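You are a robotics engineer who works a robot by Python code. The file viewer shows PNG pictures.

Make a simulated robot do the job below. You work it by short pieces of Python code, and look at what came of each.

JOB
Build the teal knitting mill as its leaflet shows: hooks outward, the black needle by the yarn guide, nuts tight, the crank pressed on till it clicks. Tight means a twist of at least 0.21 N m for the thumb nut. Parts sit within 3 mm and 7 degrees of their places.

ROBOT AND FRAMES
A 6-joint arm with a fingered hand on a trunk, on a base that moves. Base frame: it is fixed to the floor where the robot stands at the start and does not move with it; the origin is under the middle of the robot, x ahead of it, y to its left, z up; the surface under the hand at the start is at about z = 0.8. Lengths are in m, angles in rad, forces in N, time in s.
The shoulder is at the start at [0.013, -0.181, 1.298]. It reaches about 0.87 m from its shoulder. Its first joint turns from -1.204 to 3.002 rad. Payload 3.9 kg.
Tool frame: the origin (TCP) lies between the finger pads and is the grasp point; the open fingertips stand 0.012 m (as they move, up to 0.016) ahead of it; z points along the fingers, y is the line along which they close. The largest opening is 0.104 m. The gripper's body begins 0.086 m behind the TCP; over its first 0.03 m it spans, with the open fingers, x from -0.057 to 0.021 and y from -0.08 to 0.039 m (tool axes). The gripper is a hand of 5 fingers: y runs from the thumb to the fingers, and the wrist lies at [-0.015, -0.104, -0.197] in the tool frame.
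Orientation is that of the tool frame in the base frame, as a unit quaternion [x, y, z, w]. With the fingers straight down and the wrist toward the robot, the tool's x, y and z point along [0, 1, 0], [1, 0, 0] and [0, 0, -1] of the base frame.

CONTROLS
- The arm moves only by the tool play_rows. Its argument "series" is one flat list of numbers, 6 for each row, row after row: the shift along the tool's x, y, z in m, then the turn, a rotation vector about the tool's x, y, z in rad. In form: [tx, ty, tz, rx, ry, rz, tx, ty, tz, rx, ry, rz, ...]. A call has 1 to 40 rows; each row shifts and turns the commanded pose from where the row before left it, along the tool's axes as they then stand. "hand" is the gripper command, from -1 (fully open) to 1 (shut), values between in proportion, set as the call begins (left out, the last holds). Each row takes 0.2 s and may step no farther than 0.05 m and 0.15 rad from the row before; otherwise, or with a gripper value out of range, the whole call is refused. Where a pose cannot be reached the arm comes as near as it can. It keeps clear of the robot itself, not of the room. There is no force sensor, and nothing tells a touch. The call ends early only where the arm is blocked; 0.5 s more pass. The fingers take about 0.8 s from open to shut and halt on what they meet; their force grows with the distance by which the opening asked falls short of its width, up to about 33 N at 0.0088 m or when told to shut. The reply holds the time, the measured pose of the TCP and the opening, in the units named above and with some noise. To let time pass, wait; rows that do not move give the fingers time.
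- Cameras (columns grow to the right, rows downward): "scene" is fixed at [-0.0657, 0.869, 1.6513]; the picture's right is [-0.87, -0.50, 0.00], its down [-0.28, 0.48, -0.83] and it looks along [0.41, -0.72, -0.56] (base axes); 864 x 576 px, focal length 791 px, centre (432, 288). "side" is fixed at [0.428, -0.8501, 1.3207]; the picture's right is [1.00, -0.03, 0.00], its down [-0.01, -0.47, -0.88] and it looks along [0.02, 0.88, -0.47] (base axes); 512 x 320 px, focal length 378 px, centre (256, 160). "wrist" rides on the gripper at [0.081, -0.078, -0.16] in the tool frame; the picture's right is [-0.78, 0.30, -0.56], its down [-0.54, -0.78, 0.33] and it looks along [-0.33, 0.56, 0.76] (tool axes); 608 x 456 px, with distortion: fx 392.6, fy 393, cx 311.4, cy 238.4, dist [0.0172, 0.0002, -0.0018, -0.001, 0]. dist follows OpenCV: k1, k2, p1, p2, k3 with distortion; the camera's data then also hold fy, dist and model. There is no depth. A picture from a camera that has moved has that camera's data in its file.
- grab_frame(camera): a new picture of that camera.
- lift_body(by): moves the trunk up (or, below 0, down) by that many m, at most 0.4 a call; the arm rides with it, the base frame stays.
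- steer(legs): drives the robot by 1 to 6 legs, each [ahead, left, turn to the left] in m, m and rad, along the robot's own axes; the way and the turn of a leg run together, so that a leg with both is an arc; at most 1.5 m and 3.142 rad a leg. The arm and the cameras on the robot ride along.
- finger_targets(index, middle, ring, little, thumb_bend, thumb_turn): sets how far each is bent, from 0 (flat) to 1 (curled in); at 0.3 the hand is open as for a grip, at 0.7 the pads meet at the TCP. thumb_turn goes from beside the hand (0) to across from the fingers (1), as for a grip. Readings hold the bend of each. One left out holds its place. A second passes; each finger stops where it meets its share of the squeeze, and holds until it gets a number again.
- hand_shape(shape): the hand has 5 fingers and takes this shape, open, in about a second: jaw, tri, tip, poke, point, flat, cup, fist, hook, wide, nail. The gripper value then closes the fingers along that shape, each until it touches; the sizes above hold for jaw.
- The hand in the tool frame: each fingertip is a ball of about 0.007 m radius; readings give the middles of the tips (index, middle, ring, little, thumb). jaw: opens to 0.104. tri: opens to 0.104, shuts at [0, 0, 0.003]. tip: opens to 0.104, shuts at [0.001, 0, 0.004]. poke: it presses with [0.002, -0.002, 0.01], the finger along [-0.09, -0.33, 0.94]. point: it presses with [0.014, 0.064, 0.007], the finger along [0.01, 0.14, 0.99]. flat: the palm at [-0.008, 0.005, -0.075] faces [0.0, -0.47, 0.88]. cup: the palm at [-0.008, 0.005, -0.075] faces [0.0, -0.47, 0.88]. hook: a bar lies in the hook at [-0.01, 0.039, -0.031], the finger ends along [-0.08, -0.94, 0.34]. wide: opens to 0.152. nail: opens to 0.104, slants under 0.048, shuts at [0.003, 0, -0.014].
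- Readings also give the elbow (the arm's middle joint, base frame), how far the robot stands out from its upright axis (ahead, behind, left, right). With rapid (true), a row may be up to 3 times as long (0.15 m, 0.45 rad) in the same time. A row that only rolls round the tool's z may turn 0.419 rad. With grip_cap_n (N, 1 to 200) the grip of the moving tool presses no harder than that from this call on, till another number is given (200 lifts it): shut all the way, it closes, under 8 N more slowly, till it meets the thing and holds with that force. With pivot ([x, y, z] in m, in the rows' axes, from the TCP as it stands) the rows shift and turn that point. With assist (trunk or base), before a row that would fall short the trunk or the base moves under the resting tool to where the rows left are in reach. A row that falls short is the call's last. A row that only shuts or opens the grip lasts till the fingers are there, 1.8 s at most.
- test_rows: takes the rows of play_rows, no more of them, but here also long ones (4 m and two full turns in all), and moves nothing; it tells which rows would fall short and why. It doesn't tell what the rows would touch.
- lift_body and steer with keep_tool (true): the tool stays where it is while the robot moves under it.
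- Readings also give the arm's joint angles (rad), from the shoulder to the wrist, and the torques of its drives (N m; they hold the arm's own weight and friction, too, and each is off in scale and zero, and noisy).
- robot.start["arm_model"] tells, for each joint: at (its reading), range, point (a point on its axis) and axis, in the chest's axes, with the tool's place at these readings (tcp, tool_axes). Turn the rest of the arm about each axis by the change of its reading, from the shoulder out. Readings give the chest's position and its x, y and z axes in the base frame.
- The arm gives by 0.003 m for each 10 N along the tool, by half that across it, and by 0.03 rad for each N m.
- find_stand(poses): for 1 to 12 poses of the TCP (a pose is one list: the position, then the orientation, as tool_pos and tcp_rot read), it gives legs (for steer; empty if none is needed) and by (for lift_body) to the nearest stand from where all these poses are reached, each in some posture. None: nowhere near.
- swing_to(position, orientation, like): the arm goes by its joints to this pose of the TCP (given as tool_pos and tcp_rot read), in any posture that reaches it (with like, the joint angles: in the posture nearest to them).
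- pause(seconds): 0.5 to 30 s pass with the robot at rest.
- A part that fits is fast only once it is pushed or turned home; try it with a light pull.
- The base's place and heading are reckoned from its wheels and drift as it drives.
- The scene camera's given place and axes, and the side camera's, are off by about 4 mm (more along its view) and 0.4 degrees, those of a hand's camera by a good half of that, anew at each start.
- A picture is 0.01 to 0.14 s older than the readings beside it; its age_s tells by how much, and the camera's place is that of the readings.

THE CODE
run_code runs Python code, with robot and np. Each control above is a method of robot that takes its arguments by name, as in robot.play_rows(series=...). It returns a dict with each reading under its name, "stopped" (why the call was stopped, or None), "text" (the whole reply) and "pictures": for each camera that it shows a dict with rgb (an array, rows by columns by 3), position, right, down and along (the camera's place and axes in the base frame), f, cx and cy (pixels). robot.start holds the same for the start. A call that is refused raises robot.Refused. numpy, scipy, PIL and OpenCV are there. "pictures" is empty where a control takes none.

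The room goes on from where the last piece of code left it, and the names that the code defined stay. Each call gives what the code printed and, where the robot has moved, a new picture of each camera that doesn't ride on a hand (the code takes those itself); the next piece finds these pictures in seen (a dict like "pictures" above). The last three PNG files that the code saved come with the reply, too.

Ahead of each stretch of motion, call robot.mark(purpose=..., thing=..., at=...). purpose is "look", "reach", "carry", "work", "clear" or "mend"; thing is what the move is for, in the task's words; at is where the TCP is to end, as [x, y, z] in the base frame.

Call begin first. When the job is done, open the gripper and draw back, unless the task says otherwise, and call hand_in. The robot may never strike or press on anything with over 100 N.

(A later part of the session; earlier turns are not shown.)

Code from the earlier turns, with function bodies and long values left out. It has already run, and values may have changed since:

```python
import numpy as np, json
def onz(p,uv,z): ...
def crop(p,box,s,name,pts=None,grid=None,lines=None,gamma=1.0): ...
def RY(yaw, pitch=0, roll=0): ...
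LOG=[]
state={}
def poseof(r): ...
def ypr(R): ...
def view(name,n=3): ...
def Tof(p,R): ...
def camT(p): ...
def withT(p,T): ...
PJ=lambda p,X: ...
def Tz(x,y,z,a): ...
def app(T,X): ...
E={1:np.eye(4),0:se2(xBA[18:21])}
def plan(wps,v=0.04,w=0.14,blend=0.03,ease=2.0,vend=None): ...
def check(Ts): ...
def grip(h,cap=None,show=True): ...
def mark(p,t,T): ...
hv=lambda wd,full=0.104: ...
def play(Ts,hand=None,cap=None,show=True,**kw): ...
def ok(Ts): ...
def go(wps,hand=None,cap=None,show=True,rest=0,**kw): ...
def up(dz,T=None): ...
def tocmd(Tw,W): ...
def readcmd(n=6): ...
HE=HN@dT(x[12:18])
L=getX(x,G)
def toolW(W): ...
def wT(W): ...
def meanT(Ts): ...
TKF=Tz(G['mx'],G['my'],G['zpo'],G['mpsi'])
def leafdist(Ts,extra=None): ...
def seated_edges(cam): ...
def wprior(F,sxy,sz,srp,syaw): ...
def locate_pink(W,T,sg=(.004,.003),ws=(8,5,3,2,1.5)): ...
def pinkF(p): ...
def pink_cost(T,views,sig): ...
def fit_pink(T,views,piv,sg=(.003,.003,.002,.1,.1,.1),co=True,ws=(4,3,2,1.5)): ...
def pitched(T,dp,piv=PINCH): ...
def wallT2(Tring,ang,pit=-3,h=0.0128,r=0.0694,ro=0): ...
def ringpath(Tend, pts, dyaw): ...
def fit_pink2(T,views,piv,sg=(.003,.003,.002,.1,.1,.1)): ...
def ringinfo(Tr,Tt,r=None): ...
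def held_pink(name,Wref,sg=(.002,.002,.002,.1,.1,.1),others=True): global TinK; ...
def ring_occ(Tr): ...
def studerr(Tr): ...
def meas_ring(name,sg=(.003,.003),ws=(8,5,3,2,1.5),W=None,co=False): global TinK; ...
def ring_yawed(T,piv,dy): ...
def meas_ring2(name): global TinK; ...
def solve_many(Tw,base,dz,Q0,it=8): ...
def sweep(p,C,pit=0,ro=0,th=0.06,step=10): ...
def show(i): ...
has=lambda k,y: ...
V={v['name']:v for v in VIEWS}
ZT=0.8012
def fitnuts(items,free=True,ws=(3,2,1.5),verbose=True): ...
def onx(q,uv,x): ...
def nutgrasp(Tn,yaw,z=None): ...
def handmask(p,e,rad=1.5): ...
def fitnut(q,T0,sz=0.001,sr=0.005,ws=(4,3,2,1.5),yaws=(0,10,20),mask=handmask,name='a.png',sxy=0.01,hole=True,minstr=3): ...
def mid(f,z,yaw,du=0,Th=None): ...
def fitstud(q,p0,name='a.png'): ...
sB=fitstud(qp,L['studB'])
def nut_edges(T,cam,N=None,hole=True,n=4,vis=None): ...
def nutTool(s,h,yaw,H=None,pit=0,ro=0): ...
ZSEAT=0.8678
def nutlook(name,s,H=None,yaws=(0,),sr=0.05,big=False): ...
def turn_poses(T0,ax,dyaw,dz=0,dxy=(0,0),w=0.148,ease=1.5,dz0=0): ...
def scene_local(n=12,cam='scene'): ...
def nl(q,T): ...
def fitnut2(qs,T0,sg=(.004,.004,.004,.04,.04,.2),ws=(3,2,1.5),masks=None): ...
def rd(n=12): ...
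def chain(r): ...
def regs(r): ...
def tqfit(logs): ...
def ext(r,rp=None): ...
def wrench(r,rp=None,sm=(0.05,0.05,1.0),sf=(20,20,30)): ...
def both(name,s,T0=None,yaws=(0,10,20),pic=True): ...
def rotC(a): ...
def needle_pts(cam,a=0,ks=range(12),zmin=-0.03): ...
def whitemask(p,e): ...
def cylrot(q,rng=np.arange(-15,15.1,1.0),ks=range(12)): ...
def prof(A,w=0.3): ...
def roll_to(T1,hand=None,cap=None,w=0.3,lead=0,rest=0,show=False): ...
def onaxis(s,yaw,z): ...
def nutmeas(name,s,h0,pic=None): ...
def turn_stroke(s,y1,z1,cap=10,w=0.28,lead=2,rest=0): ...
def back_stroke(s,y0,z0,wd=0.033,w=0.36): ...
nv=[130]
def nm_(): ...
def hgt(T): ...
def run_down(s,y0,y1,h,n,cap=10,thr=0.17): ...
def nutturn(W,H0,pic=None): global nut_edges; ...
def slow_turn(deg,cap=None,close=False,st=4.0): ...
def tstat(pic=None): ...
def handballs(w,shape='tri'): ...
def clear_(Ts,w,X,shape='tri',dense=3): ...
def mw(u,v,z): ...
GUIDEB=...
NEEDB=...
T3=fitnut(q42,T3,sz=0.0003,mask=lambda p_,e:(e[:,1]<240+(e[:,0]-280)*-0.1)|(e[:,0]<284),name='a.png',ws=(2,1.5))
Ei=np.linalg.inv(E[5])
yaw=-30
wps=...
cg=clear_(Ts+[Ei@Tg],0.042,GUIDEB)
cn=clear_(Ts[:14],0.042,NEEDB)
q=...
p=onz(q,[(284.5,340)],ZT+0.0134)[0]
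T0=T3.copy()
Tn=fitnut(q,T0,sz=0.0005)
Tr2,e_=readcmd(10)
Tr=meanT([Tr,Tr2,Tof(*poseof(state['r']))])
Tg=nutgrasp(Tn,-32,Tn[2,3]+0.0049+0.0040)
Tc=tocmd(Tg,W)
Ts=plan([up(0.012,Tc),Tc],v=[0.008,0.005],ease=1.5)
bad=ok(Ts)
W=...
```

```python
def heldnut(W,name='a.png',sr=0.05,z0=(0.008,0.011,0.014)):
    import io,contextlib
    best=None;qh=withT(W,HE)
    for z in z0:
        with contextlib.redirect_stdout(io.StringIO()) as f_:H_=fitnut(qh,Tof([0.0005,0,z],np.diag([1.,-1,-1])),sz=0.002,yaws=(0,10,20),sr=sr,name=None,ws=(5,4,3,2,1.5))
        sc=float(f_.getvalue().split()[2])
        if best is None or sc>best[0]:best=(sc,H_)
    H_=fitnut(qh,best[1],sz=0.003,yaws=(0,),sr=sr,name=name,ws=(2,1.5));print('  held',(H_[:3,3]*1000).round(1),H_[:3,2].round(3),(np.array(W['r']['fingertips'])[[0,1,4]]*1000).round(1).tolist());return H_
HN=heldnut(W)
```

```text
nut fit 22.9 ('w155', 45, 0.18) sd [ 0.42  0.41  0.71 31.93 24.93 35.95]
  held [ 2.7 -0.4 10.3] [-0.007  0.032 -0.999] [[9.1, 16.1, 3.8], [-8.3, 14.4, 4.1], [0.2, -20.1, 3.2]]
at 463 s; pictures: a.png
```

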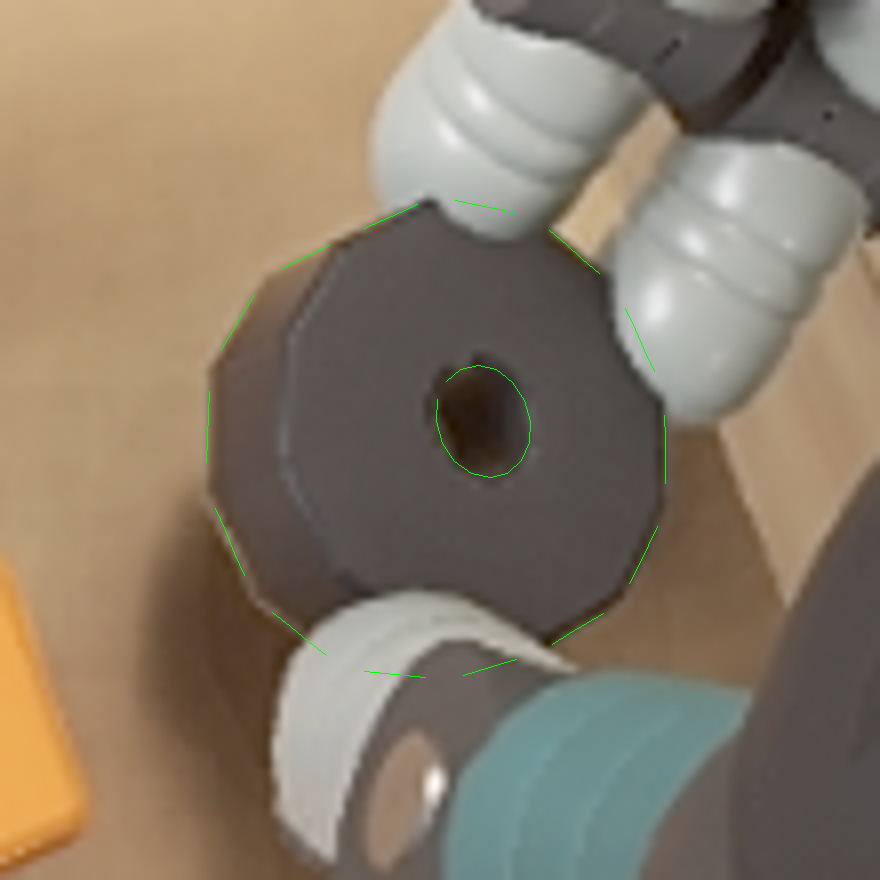

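```python
HB=0.0038
sC0=L['studC'].copy()
Tw=nutTool(sC0,0.8798+HB+0.027,33);Th=Ei@Tw
wps=[Ei@Tof(mw(-0.045,-0.535,0.842),RY(-30)),Ei@Tof(mw(0.015,-0.52,0.858),RY(-28)),Ei@Tof(mw(0.025,-0.40,0.89),RY(-15)),Ei@Tof(mw(-0.03,-0.18,0.925),RY(22)),Th]
Ts=plan(wps,v=[0.025,0.035,0.04,0.042,0.035],w=0.14,ease=2.2);bad=ok(Ts);cg=clear_(Ts,0.02,GUIDEB);cn=clear_(Ts[-8:],0.02,NEEDB);print(len(Ts),bad,check(Ts),cg,cn)
Tl=[Ei@nutTool(sC0,ZSEAT+0.008,y) for y in(33,20,0,-20,-40,-55,-62,-69)];print(ok([Th]+Tl),check(Ts+Tl),[clear_([T],0.02,NEEDB)[0] for T in Tl])
if not bad and cg[0]>0.012 and cn[0]>0.005:
    mark('carry','thumb nut',Th);play(Ts+[Ts[-1]])
    nm=nm_();W=V[nm]=view(nm);qp=locate_pink(W,TKF,sg=(.003,.004),ws=(8,5,3,2,1.5));print(nm,W['Tt'][:3,3],(E[5]@state['cmd'])[:3,3])
    sC=fitstud(qp,sC0,'a.png');print(sC,app(np.linalg.inv(TKF),sC))
    HN=heldnut(W,'b.png');crop(W,(0,0,608,456),2,'c.png',pts=qp['pts'])
```

```text
18 None (np.float64(0.0001), np.float64(0.6), np.float64(0.25), array([ 0.13,  0.59,  0.  ,  1.84,  0.38, -1.31,  0.39])) (0.0232, 1, [0.0, -0.042, -0.064, 0.016]) (0.0204, 7, [0.009, 0.018, 0.004, 0.007])
row 1 (row 1: the arm can't take that pose from this posture; short by 0.391 m and 0.995 rad; another posture of the arm reaches the last pose; with assist the robot looks for a place from which the rows are in reach) (np.float64(0.0001), np.float64(0.09), np.float64(0.28), array([ 0.57,  0.15,  0.  ,  1.14, -0.5 , -1.91,  1.81])) [0.0118, 0.0181, 0.0267, 0.0337, 0.0284, 0.0219, 0.0195, 0.0166]
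t 467.8 stop None p [0.3855 0.0726 0.9211] ypr [33.03 -0.16 -0.05] w 0.0175 q [0.115, 0.593, 0.0, 1.854, 0.375, -1.311, 0.401]
  err(tool axes) mm [ 0.7 -0.7 -0.2] deg [-0.16 -0.05  0.03]
  pink locate [('w156', 345, 0.11)] [ 0.   0.1 -0.4  1.7  0.3  0.1]
w156 [0.38624154 0.06984018 0.92123301] [0.38731205 0.06936904 0.92091133]
[('w156', 23, 0.27)] [ 0.37000293 -0.58057542 -0.00346764 -0.07380529]
[0.38587942 0.07080555 0.87856151] [-0.04985434 -0.08735208  0.01675017]
  nut fit 28.4 ('w156', 47, 0.1) sd [ 0.38  0.39  0.65 34.11 23.64 31.9 ]
  held [ 2.5 -0.3 10.6] [ 0.009  0.042 -0.999] [[9.1, 16.1, 3.8], [-8.2, 13.3, 2.9], [0.2, -20.1, 3.2]]
at 468 s; pictures: scene, side, a.png, b.png, c.png
```

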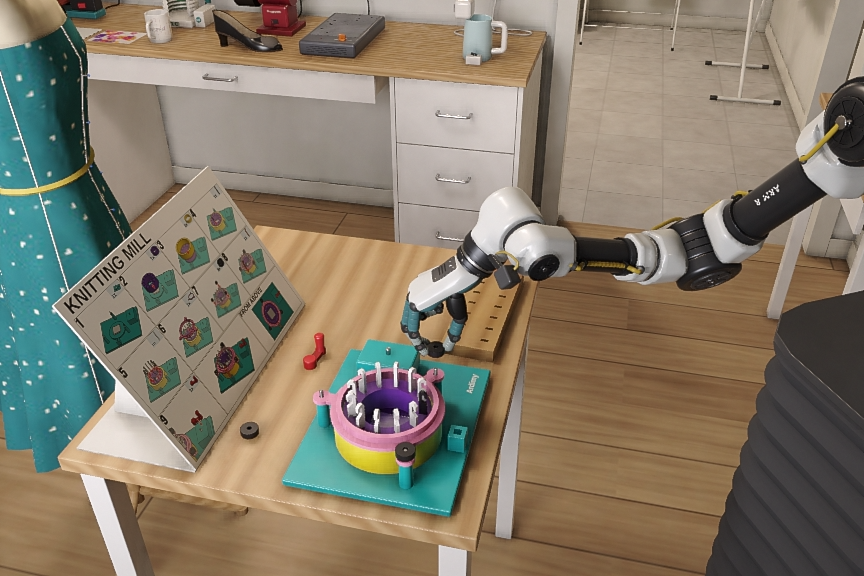

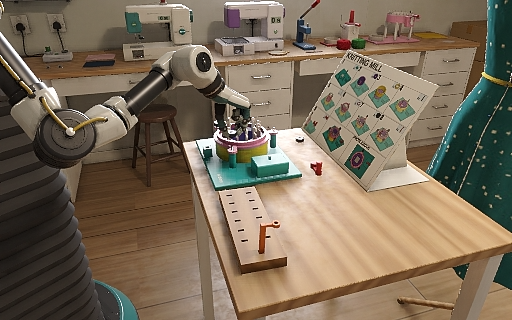

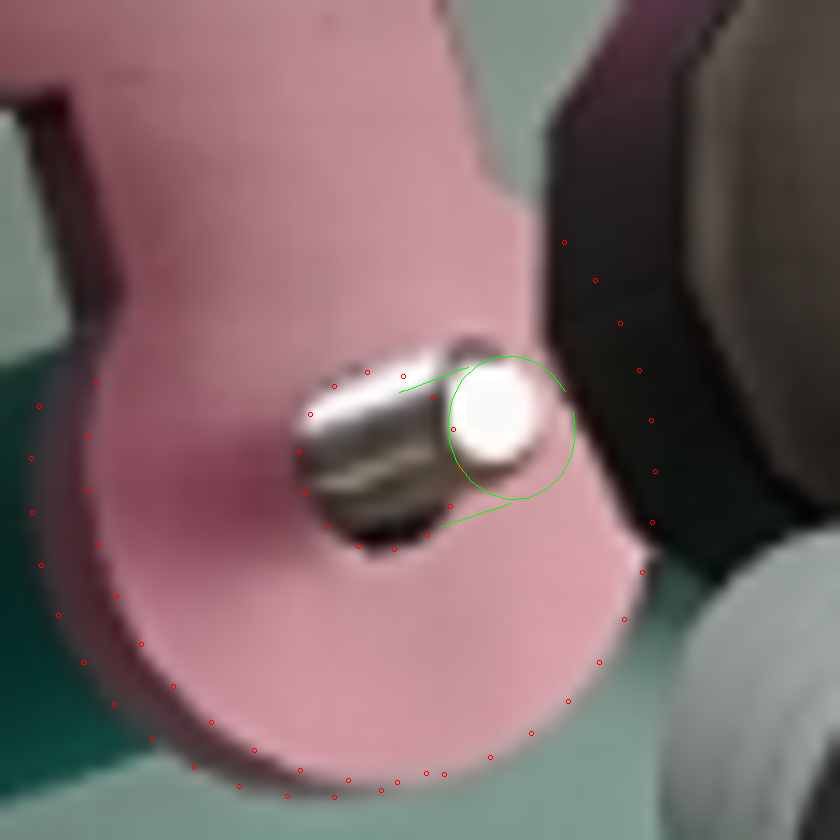

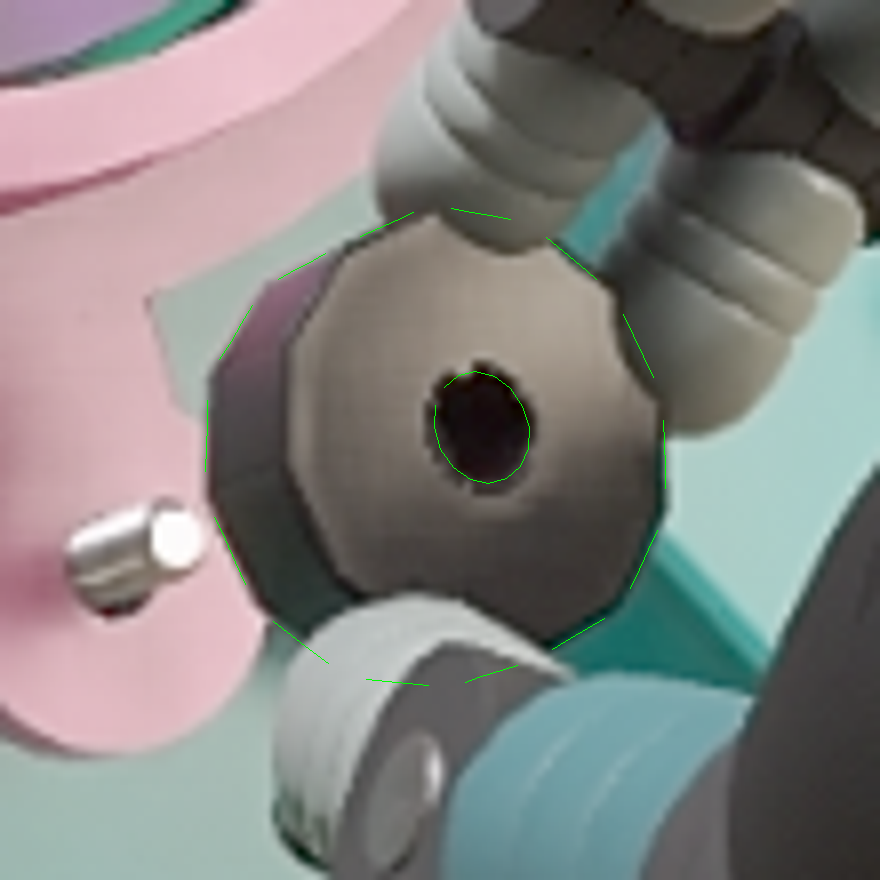

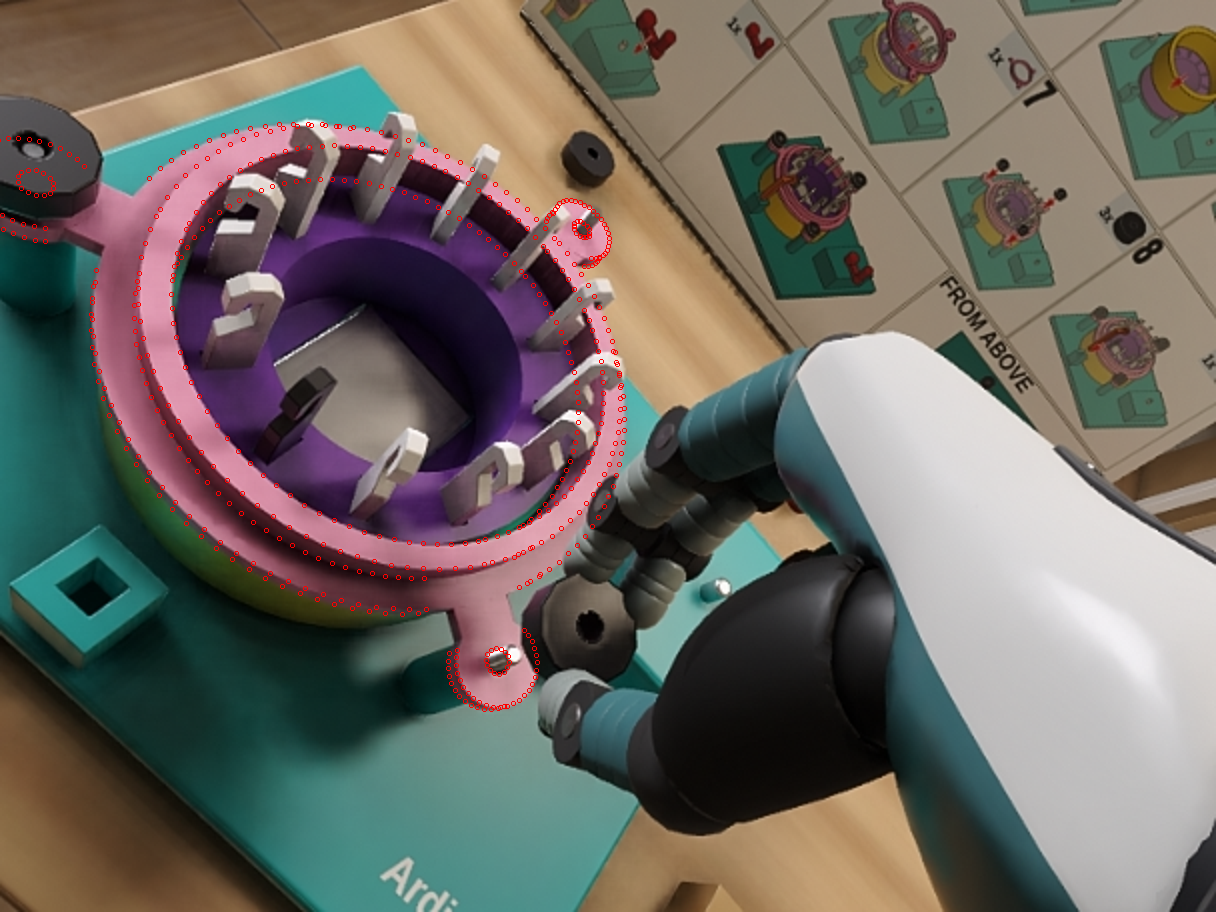

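```python
c8=np.round(PJ(qp,sC0)[0]-(35,30))
for h in(0.011,0.012,0.013):
    p=onz(qp,[c8+np.array([494,409])/14-0.46],ZSEAT+h)[0];print(h,p,((p-app(TKF,[-0.05005,-0.0867,0]))*1000).round(2))
print(sC0,sB-L['studB'],app(TKF,[-0.05005,0.0867,0]),sB)
```

```text
0.011 [0.38544284 0.07186113 0.8788    ] [-0.07  0.48 16.99]
0.012 [0.38492025 0.07197698 0.8798    ] [-0.59  0.6  17.99]
0.013 [0.38439766 0.07209283 0.8808    ] [-1.12  0.71 18.99]
[0.38550942 0.07138612 0.87856498] [-0.00035948  0.00067807  0.00000875] [0.33822927 0.23820814 0.86181134] [0.33786988 0.23887856 0.87857372]
at 468 s; pictures: none, as the robot has not moved
```

```python
sC=np.array([0.38520,0.07190,0.8786])
Tc=tocmd(nutTool(sC,ZSEAT+0.012+HB+0.003,32),W)
Ts=plan([up(0.008,Tc),Tc],v=[0.011,0.005],ease=1.5);bad=ok(Ts);print(len(Ts),bad,clear_(Ts,0.02,NEEDB))
if not bad:
    mark('carry','thumb nut',Tc);play(Ts+[Ts[-1]])
    W,Tn,Tj=both(nm_(),sC,yaws=(0,))
```

```text
5 None (0.0138, 4, [0.01, 0.025, -0.012, 0.008])
t 469.0 stop None p [0.3871 0.0717 0.8965] ypr [32.2   0.01  0.26] w 0.0174 q [0.105, 0.553, 0.0, 1.799, 0.335, -1.257, 0.393]
  err(tool axes) mm [-0.7 -0.3  0.4] deg [-0.04  0.26 -0.16]
  pink locate [('w157', 318, 0.11)] [ 0.8  0.3 -0.6  1.8 -0.5  1.5]
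  nut fit 19.1 ('w157', 46, 0.27) sd [ 0.46  0.4   0.72 36.41 26.32 40.88]
   scene [('scene', 408, 0.23)] [-0.4 -0.2 -0.1  0.9]
  fit [('w157', 44, 0.26), ('scene', 46, 0.13)]
  sd [ 0.22  0.21  0.3  24.52 17.29 37.65]
  wrist only [ 0.3  0.1 18.9] joint [ 0.7  0.1 18.3] tilt [ 2.4 -0.8] in tool [ 0.0028 -0.0002  0.0104] [0.0026 0.0001 0.011 ]
  tool [0.3871 0.0697 0.8971] [32.02  0.07  0.2 ] tips [[0.0091, 0.0161, 0.0038], [-0.0079, 0.0137, 0.0034], [0.0002, -0.0201, 0.0032]]
  F [-1.1 -0.3  0.8] Mz -0.06
at 469 s; pictures: scene, side, a.png
```

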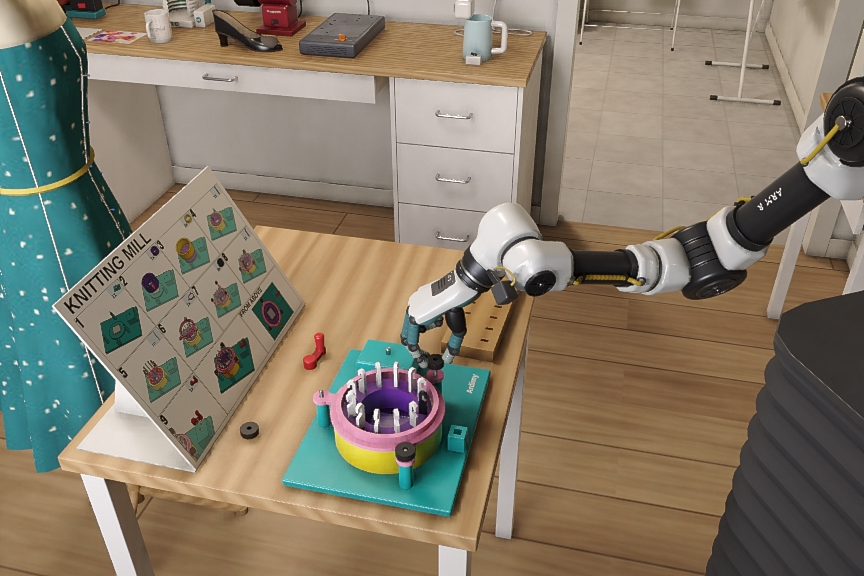

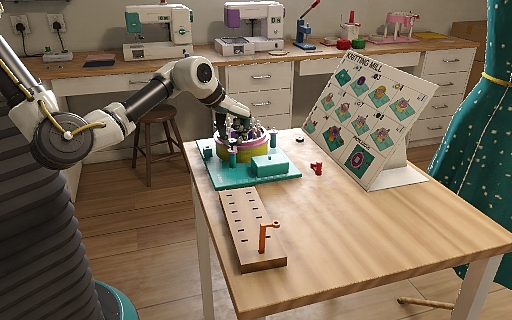

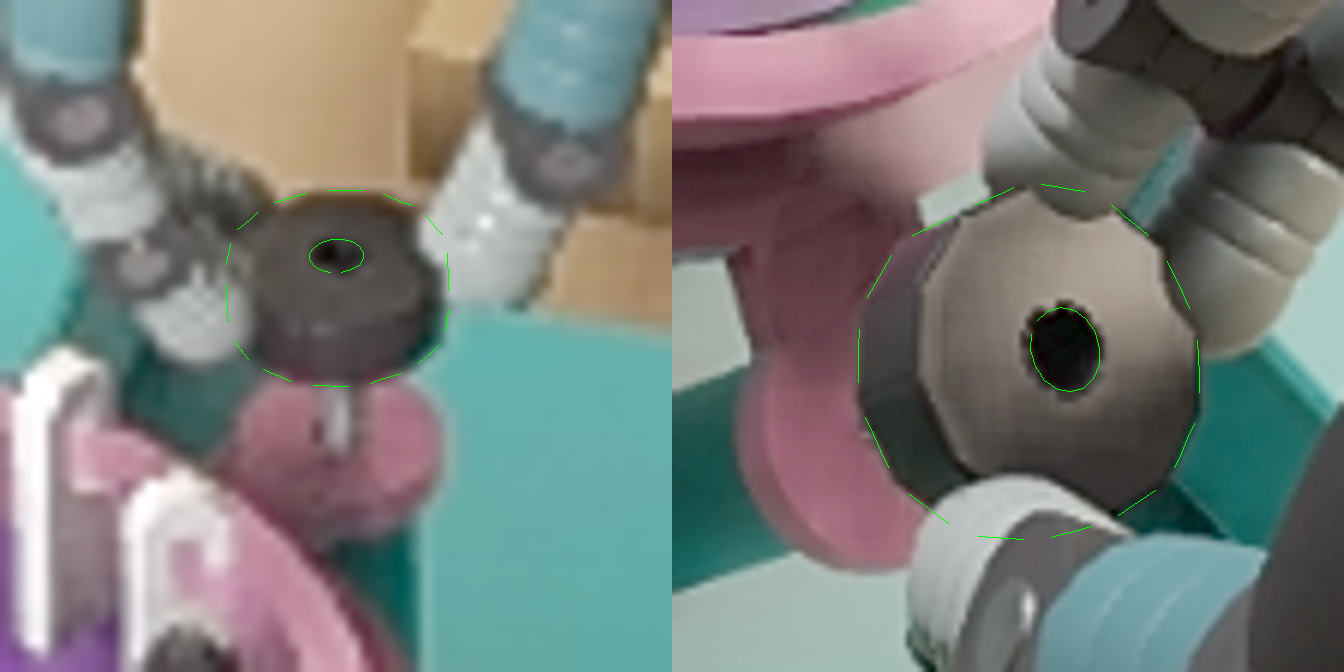

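```python
HN=np.linalg.inv(W['Tt'])@Tj
Tc=up(-0.006);Tc[:2,3]+=(-0.0005,-0.0001);Tm=up(0.004,Tc)
mark('carry','thumb nut',up(-0.0055,Tc));go([Tm,Tc],v=0.0015,ease=1)
x=wrench(LOG[-1])[0];print(x.round(2))
if x[2]<3.0:
    go([up(-0.0055)],v=0.0018,ease=1)
W,Tn,Tj=both(nm_(),sC,yaws=(0,))
```

```text
t 470.6 stop None p [0.3851 0.0712 0.8916] ypr [32.2  -0.04  0.16] w 0.0174 q [0.099, 0.546, 0.0, 1.787, 0.328, -1.241, 0.387]
  err(tool axes) mm [-0.3 -1.8 -0.7] deg [-0.1   0.16 -0.16]
[-0.99 -0.72  1.14 -0.01 -0.    0.02]
t 471.8 stop None p [0.3859 0.0721 0.8849] ypr [32.2  -0.04  0.16] w 0.0172 q [0.099, 0.538, 0.0, 1.773, 0.321, -1.23, 0.38]
  err(tool axes) mm [ 0.1 -0.7  0.5] deg [-0.1   0.16 -0.16]
  pink locate [('w158', 299, 0.11)] [ 0.7  0.6 -0.5  1.5  0.4  2.2]
  nut fit 14.4 ('w158', 43, 0.35) sd [ 0.46  0.43  0.79 33.09 30.43 44.78]
   scene [('scene', 382, 0.21)] [-0.4 -0.3 -0.5  1.2]
  fit [('w158', 41, 0.34), ('scene', 43, 0.21)]
  sd [ 0.24  0.23  0.33 27.08 22.8  44.78]
  wrist only [-0.1  0.3  7.6] joint [0.2 0.3 7. ] tilt [2.  0.4] in tool [ 0.0029 -0.0001  0.0107] [0.0027 0.0002 0.0113]
  tool [0.3867 0.0698 0.886 ] [32.02  0.06  0.16] tips [[0.0091, 0.0161, 0.0038], [-0.008, 0.0128, 0.004], [0.0002, -0.0201, 0.0032]]
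  F [-2.4 -0.8  1.1] Mz -0.03
at 472 s; pictures: scene, side, a.png
```

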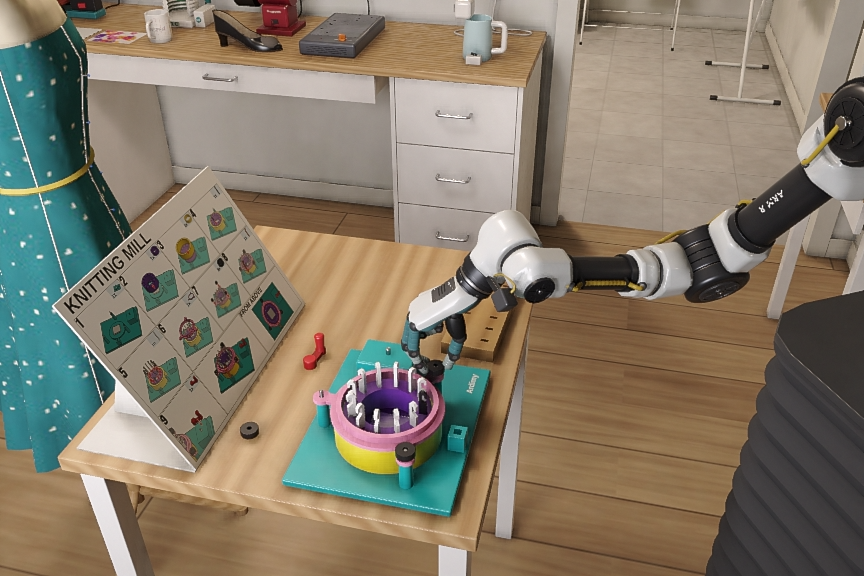

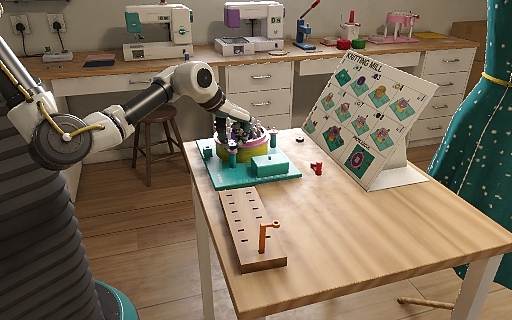

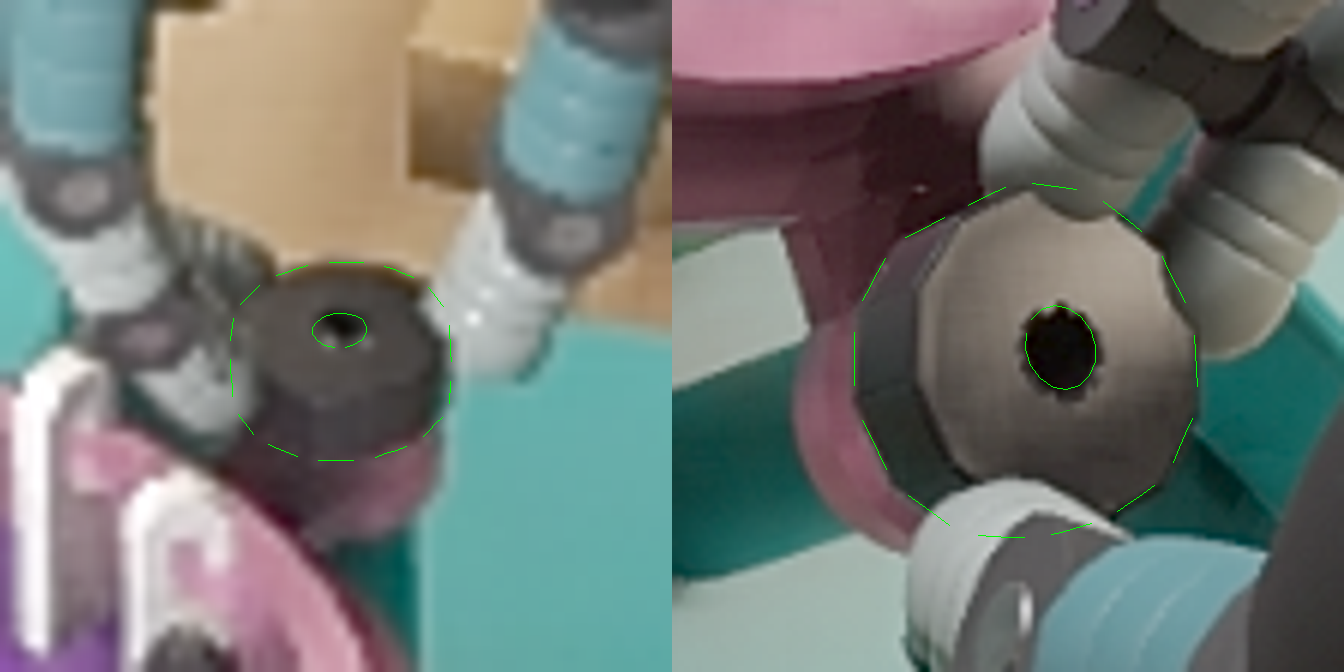

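```python
state['cmd']=Tof(state['cmd'][:3,3],readcmd()[0][:3,:3])
Ts=turn_poses(state['cmd'],(0.0027,0.0001,0.01),-99,dz=-0.0004,dz0=-0.0015,dxy=(-0.0003,-0.0002),w=0.148);bad=ok(Ts);print(len(Ts),bad,check(Ts),clear_(Ts,0.02,NEEDB),ypr(Ts[-1][:3,:3]))
print(clear_([onaxis(sC,y,0.8805) for y in(23,0,-30,-68)],0.033,NEEDB))
if not bad:
    mark('work','thumb nut',Ts[-1]);play(Ts);print(wrench(LOG[-1])[0].round(2))
    hC,mz=run_down(sC,23,-67,0.0075,2)
    crop(V['w%d'%nv[0]],(130,200,430,456),4,'b.png',gamma=0.75)
```

```text
14 None (np.float64(0.0), np.float64(0.11), np.float64(0.12), array([ 0.55,  0.16,  0.  ,  1.16, -0.5 , -1.9 ,  1.78])) (0.0133, 0, [0.01, 0.028, -0.022, 0.008]) [-66.92   0.01  -0.05]
(0.0115, 3, [0.0, -0.034, -0.031, 0.011])
t 474.9 stop None p [0.3821 0.073  0.8845] ypr [-66.82   0.05  -0.22] w 0.0181 q [0.548, 0.154, 0.0, 1.176, -0.508, -1.908, 1.772]
  err(tool axes) mm [-0.5  0.4 -1. ] deg [ 0.04 -0.18 -0.1 ]
[-3.2  -0.96  2.5   0.   -0.    0.03]
w159 t 476.9 h 7.15 turn 3.1 in tool [-1.   0.3 10.1] yaw 22.98 F [-0.   0.3  0.3] Mz 0.09 lag -0.05 [[9.4, 22.1, 3.4], [-8.2, 24.0, 3.7], [-0.3, -23.9, 2.8]]
   end: F [ 0.3 -0.   1.8] Mz 0.05 [[9.4, 15.6, 3.6], [-8.7, 16.7, 3.8], [-0.8, -19.2, 2.8]]
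w160 t 481.3 h 6.95 turn 7.0 in tool [-1.   1.   9.8] yaw 23.17 F [-0.4 -1.1  0.5] Mz 0.01 lag -0.2 [[8.2, 23.3, 3.5], [-7.6, 23.9, 3.7], [-0.3, -23.1, 3.1]]
   end: F [ 0.7 -1.5  1.6] Mz -0.0 [[9.3, 15.3, 3.8], [-9.8, 16.5, 3.9], [-0.4, -19.2, 3.6]]
at 484 s; pictures: scene, side, b.png
```

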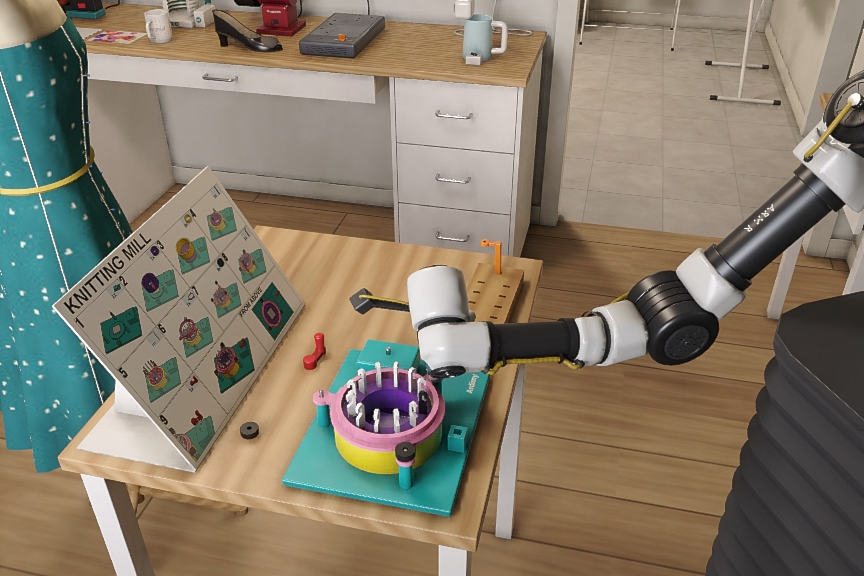

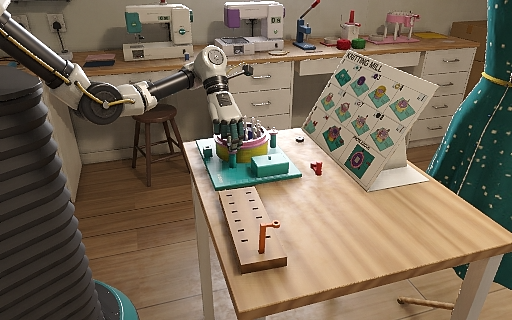

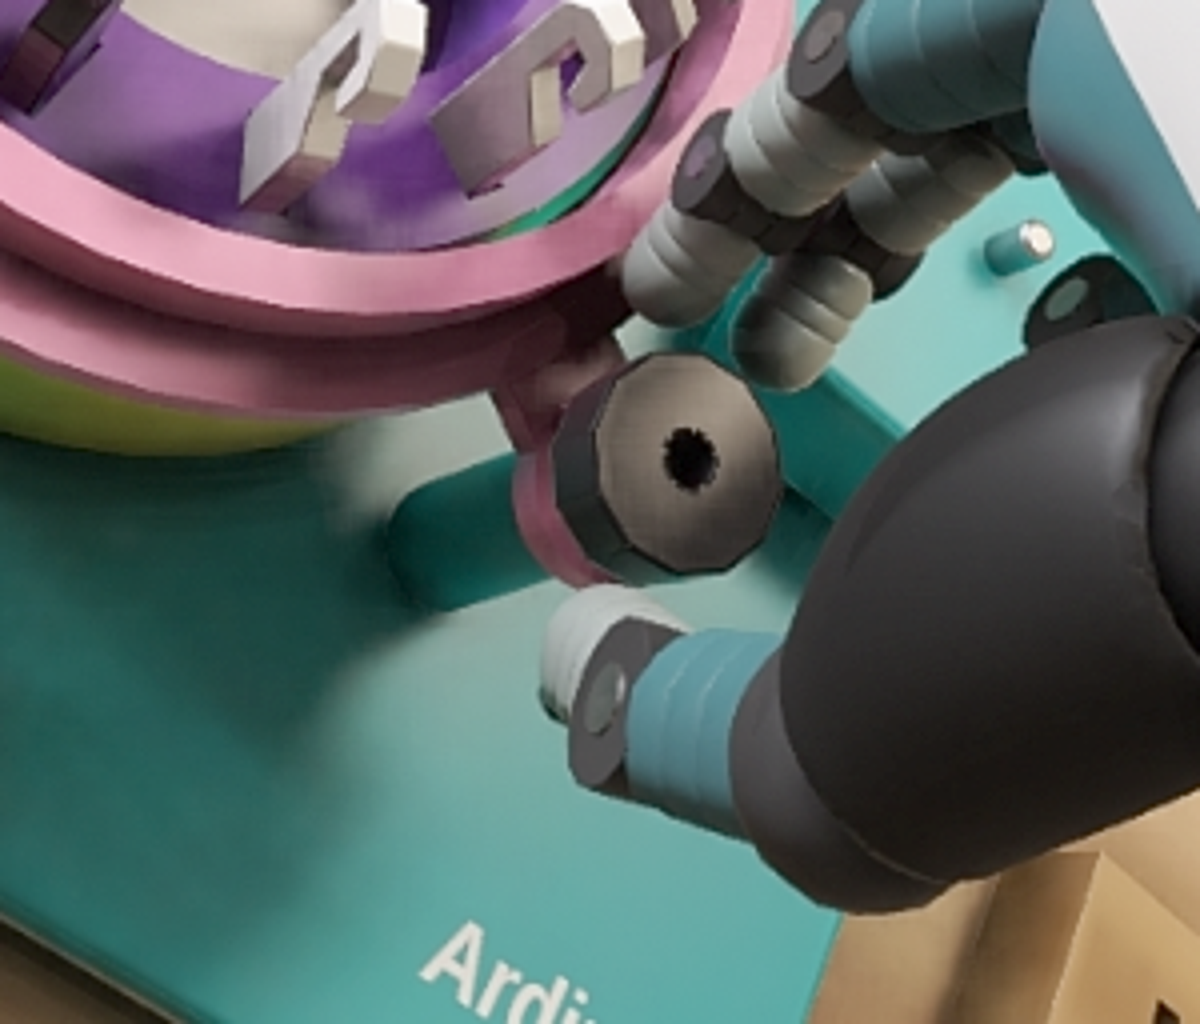

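```python
hC,mz=run_down(sC,24,-67,hC,18,cap=15)
tstat('a.png')
```

```text
w161 t 486.1 h 6.91 turn 13.8 in tool [-0.4  0.9  9.6] yaw 23.95 F [ 1.1 -0.5 -0.3] Mz 0.07 lag -0.13 [[8.8, 24.5, 3.1], [-9.0, 23.9, 3.8], [0.0, -24.1, 3.3]]
   end: F [3.  0.6 0.7] Mz 0.05 [[9.0, 14.4, 4.6], [-9.0, 16.1, 3.2], [-0.9, -18.7, 1.6]]
w162 t 490.8 h 6.56 turn 16.9 in tool [-0.8  0.7 10.6] yaw 23.73 F [-1.  -1.4  1.7] Mz -0.07 lag 0.22 [[9.7, 23.7, 3.8], [-9.4, 24.4, 4.0], [-0.2, -24.3, 3.2]]
   end: F [ 0.3 -0.9  3.3] Mz 0.07 [[9.3, 13.5, 3.9], [-8.9, 16.3, 4.8], [-0.7, -19.2, 3.1]]
w163 t 495.5 h 6.23 turn 21.1 in tool [-0.9  0.6 10.6] yaw 24.19 F [-1.4 -1.2  1.2] Mz 0.02 lag -0.19 [[7.7, 22.9, 4.2], [-7.4, 23.8, 3.8], [-0.2, -24.3, 3.1]]
   end: F [-0.  -1.2  2.4] Mz 0.05 [[8.9, 15.2, 2.1], [-8.6, 16.3, 4.0], [0.4, -18.1, 3.0]]
w164 t 500.1 h 5.93 turn 25.2 in tool [-0.2  1.5  9.9] yaw 24.21 F [-0.2 -0.7  0.2] Mz 0.02 lag -0.35 [[8.8, 23.1, 4.1], [-8.1, 24.2, 3.7], [-0.6, -24.9, 2.8]]
   end: F [ 1.  -1.  -0.3] Mz 0.11 [[9.1, 15.1, 3.9], [-10.0, 15.4, 3.7], [-1.3, -17.1, 3.2]]
w165 t 504.7 h 5.81 turn 0.9 in tool [-0.5  1.  10.3] yaw 24.27 F [ 0.5 -0.4 -0.7] Mz 0.0 lag -0.35 [[7.5, 24.8, 4.3], [-9.0, 24.0, 3.6], [0.1, -23.1, 2.5]]
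   end: F [-2.6  1.3  1.5] Mz -0.04 [[8.7, 16.0, 4.0], [-9.6, 14.5, 4.8], [-1.7, -18.5, 2.5]]
w166 t 509.4 h 5.56 turn 4.7 in tool [-0.5  1.1 10.5] yaw 24.05 F [ 0.2 -0.2 -0.2] Mz 0.04 lag -0.19 [[8.9, 23.0, 4.9], [-9.5, 24.2, 4.3], [0.3, -23.6, 2.7]]
   end: F [-3.1 -0.2  0.6] Mz 0.07 [[9.0, 17.6, 2.5], [-8.8, 15.4, 3.1], [-2.0, -17.2, 2.3]]
w167 t 514.4 h 5.21 turn 11.4 in tool [-0.6  0.9 10.7] yaw 23.92 F [ 0.1 -1.2  0.1] Mz 0.04 lag -0.03 [[9.6, 22.6, 3.3], [-9.0, 23.9, 3.6], [0.4, -25.2, 3.1]]
   end: F [-0.5 -0.5  1.3] Mz 0.08 [[9.0, 16.1, 3.1], [-9.3, 14.8, 4.1], [-1.9, -18.3, 2.7]]
w168 t 519.1 h 4.90 turn 13.7 in tool [-0.3  0.8 10.4] yaw 24.27 F [-0.1 -1.2  0.4] Mz 0.05 lag -0.29 [[9.3, 23.4, 3.9], [-8.9, 24.6, 3.7], [0.4, -23.9, 3.0]]
   end: F [-1.2 -2.1  1.9] Mz 0.06 [[9.4, 15.0, 5.1], [-9.0, 14.9, 3.0], [-2.1, -19.2, 2.7]]
w169 t 524.1 h 4.87 turn 16.6 in tool [-0.6  0.7 10. ] yaw 23.95 F [-0.9 -0.6  0.7] Mz 0.07 lag -0.03 [[7.6, 23.9, 4.5], [-9.1, 24.3, 3.7], [0.3, -24.4, 3.0]]
   end: F [-2.1 -1.8  0.6] Mz 0.06 [[7.6, 14.6, 4.0], [-9.7, 14.0, 3.0], [-1.3, -19.0, 2.4]]
w170 t 528.6 h 4.66 turn 19.1 in tool [-0.7  1.2 10.6] yaw 24.07 F [ 0.5  0.3 -0.3] Mz 0.04 lag -0.19 [[8.1, 23.0, 4.0], [-9.1, 24.2, 4.0], [-0.2, -23.0, 3.2]]
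   end: F [-1.8 -2.1  2.1] Mz 0.11 [[9.9, 14.5, 4.3], [-8.4, 15.2, 3.0], [-0.8, -19.5, 3.2]]
w171 t 533.3 h 4.22 turn 20.4 in tool [-0.7  1.7 11.3] yaw 24.2 F [-0.6 -1.5  0.5] Mz -0.0 lag -0.35 [[9.5, 23.8, 4.0], [-9.6, 23.8, 3.9], [0.6, -24.9, 2.7]]
   end: F [-1.2 -1.8  2.3] Mz 0.07 [[10.5, 14.9, 3.9], [-8.9, 15.2, 4.3], [-0.7, -19.3, 3.8]]
w172 t 538.1 h 3.94 turn 23.8 in tool [-0.9  1.  11.5] yaw 24.01 F [-0.  -0.6 -0.2] Mz -0.02 lag -0.19 [[8.4, 22.8, 4.1], [-9.6, 23.8, 3.9], [0.4, -25.3, 3.3]]
   end: F [2.7 0.  2.1] Mz 0.07 [[9.1, 14.2, 4.1], [-8.7, 14.4, 3.9], [0.5, -18.8, 2.5]]
w173 t 542.9 h 3.09 turn 3.4 in tool [ 0.1  1.  12.7] yaw 24.27 F [ 0.4 -1.2 -0.6] Mz 0.02 lag -0.35 [[9.0, 23.6, 3.9], [-8.6, 23.2, 4.1], [0.4, -25.0, 2.5]]
   end: F [ 1.5 -1.   2.4] Mz 0.08 [[9.0, 14.3, 4.1], [-8.3, 16.6, 3.6], [-0.9, -19.1, 3.4]]
w174 t 547.6 h 2.67 turn 3.6 in tool [-0.8  0.5 12.5] yaw 23.99 F [-0.6 -0.9 -0.6] Mz 0.06 lag -0.03 [[8.8, 22.3, 4.1], [-8.4, 24.4, 3.9], [0.4, -25.7, 3.1]]
   end: F [ 1.4 -1.6  2.5] Mz 0.14 [[8.7, 13.9, 4.1], [-7.8, 15.7, 3.9], [0.1, -19.3, 3.1]]
w175 t 552.2 h 2.85 turn 12.2 in tool [-0.7  0.8 13.2] yaw 24.1 F [ 1.1 -1.   0.6] Mz -0.02 lag -0.19 [[9.0, 23.0, 4.2], [-7.6, 23.2, 3.9], [0.1, -24.7, 3.0]]
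   end: F [-0.8 -1.3  0.1] Mz 0.22 [[8.9, 14.1, 2.7], [-7.8, 16.2, 4.0], [-7.1, -16.9, 1.6]]
w176 t 555.0 yaw -66.21 nut 19.6 [-0.8  0.3 10.5] F [-0.8 -1.3  0.1] Mz 0.22 lag -0.74 [[8.9, 14.1, 2.7], [-7.8, 16.2, 4.0], [-7.1, -16.9, 1.6]]
at 555 s; pictures: scene, side, a.png
```

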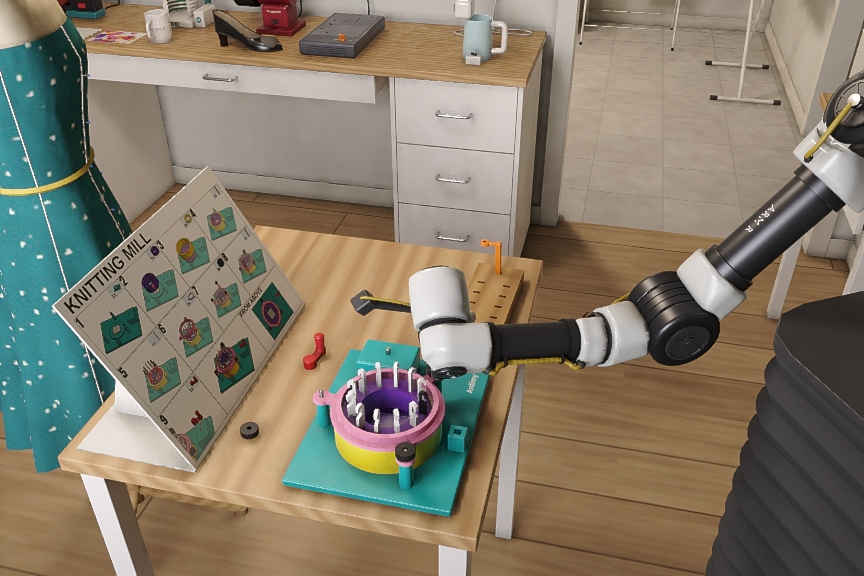

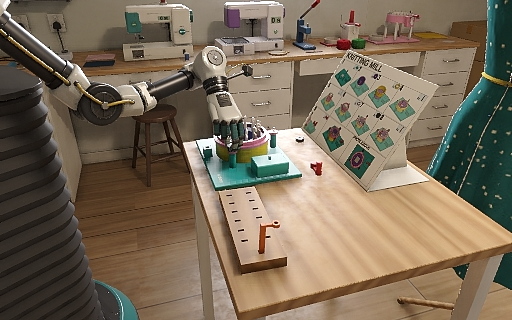

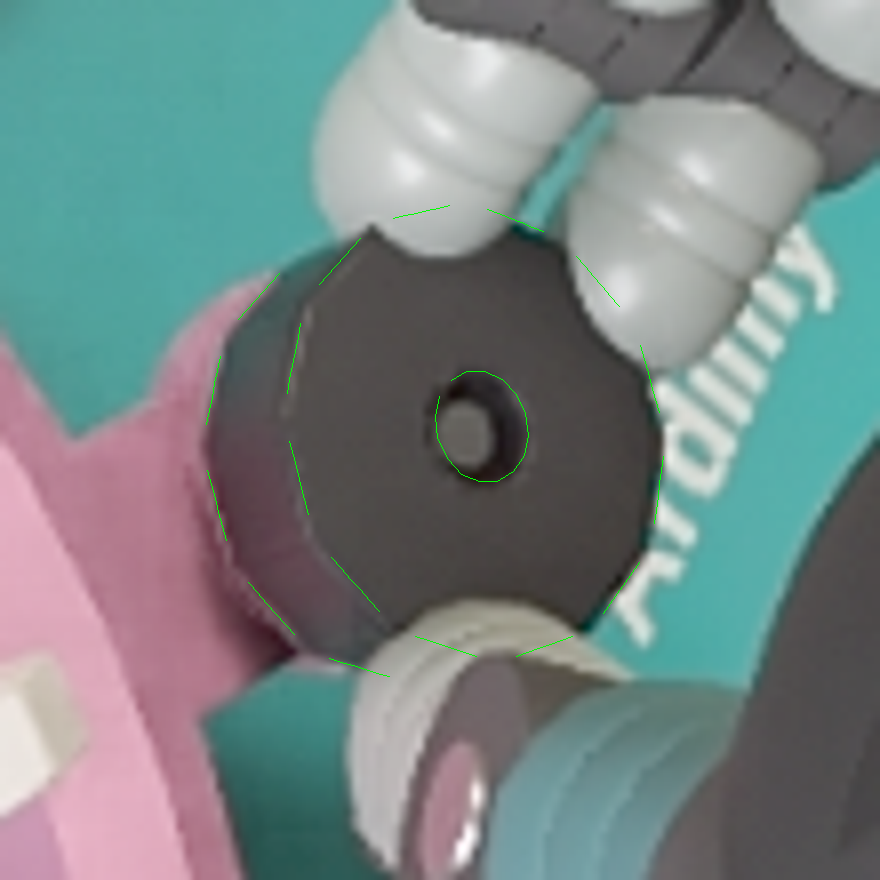

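```python
def tighten(s,y0,z=0.8802,cap=20,steps=(10,6,6),xo=0.001):
    T1=onaxis(s,y0,z)@Tz(xo,0,0,0);mark('work','thumb nut',T1);roll_to(T1,hand=hv(0.033),w=0.36,lead=1);a0,_=tstat()
    o=[]
    for i,d in enumerate(steps):
        slow_turn(d,cap=cap if i==0 else None,close=i==0,st=3.4);o.append(tstat('a.png'))
        if o[-1][1]>0.42:break
    return a0,o
a0,o=tighten(sC,-5)
```

```text
w177 t 556.7 yaw -4.46 nut 18.3 [-1.2 -0.4 10.3] F [-1.1 -0.   0.9] Mz 0.03 lag -0.49 [[8.7, 23.7, 4.1], [-9.0, 23.8, 3.6], [0.4, -23.7, 3.2]]
w178 t 558.9 yaw -14.38 nut 19.7 [-1.9  0.2  9.7] F [-1.4  2.6  0.8] Mz 0.04 lag -0.57 [[9.5, 13.5, 2.4], [-9.1, 16.2, 3.9], [-3.0, -18.8, 1.5]]
w179 t 559.8 yaw -20.2 nut 18.2 [-2.  -0.6  9.2] F [ 0.7  3.3 -1.4] Mz 0.09 lag -0.75 [[8.4, 12.8, 2.6], [-7.7, 16.1, 3.8], [-1.1, -18.8, 1.3]]
w180 t 560.5 yaw -25.99 nut 17.8 [-3.1 -0.2  9.7] F [ 1.8  4.3 -0.4] Mz 0.28 lag -0.96 [[8.4, 12.8, 2.6], [-7.8, 16.9, 4.3], [-2.2, -17.8, 2.4]]
at 561 s; pictures: scene, side, a.png
```

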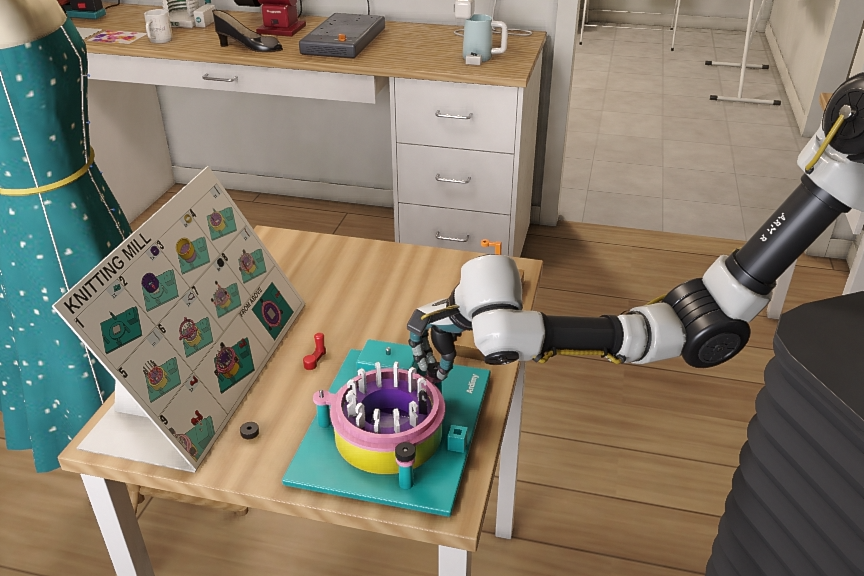

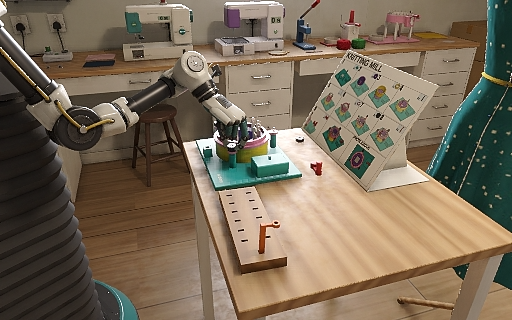

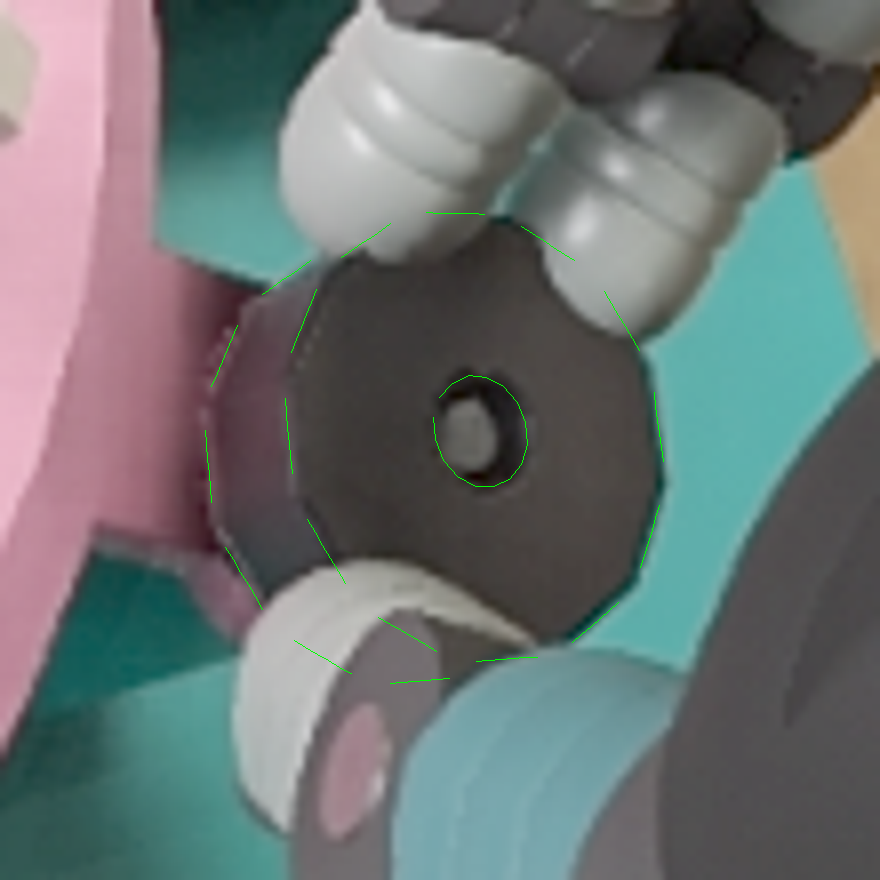

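```python
slow_turn(25,st=8.4);tstat('a.png')
```

```text
w181 t 561.6 yaw -50.59 nut 8.3 [-5.5  1.3 10.9] F [ 7.3  6.4 -1.5] Mz 0.4 lag -1.36 [[8.5, 10.5, 2.8], [-8.2, 18.2, 4.8], [-3.1, -18.4, 2.0]]
at 562 s; pictures: scene, side, a.png
```

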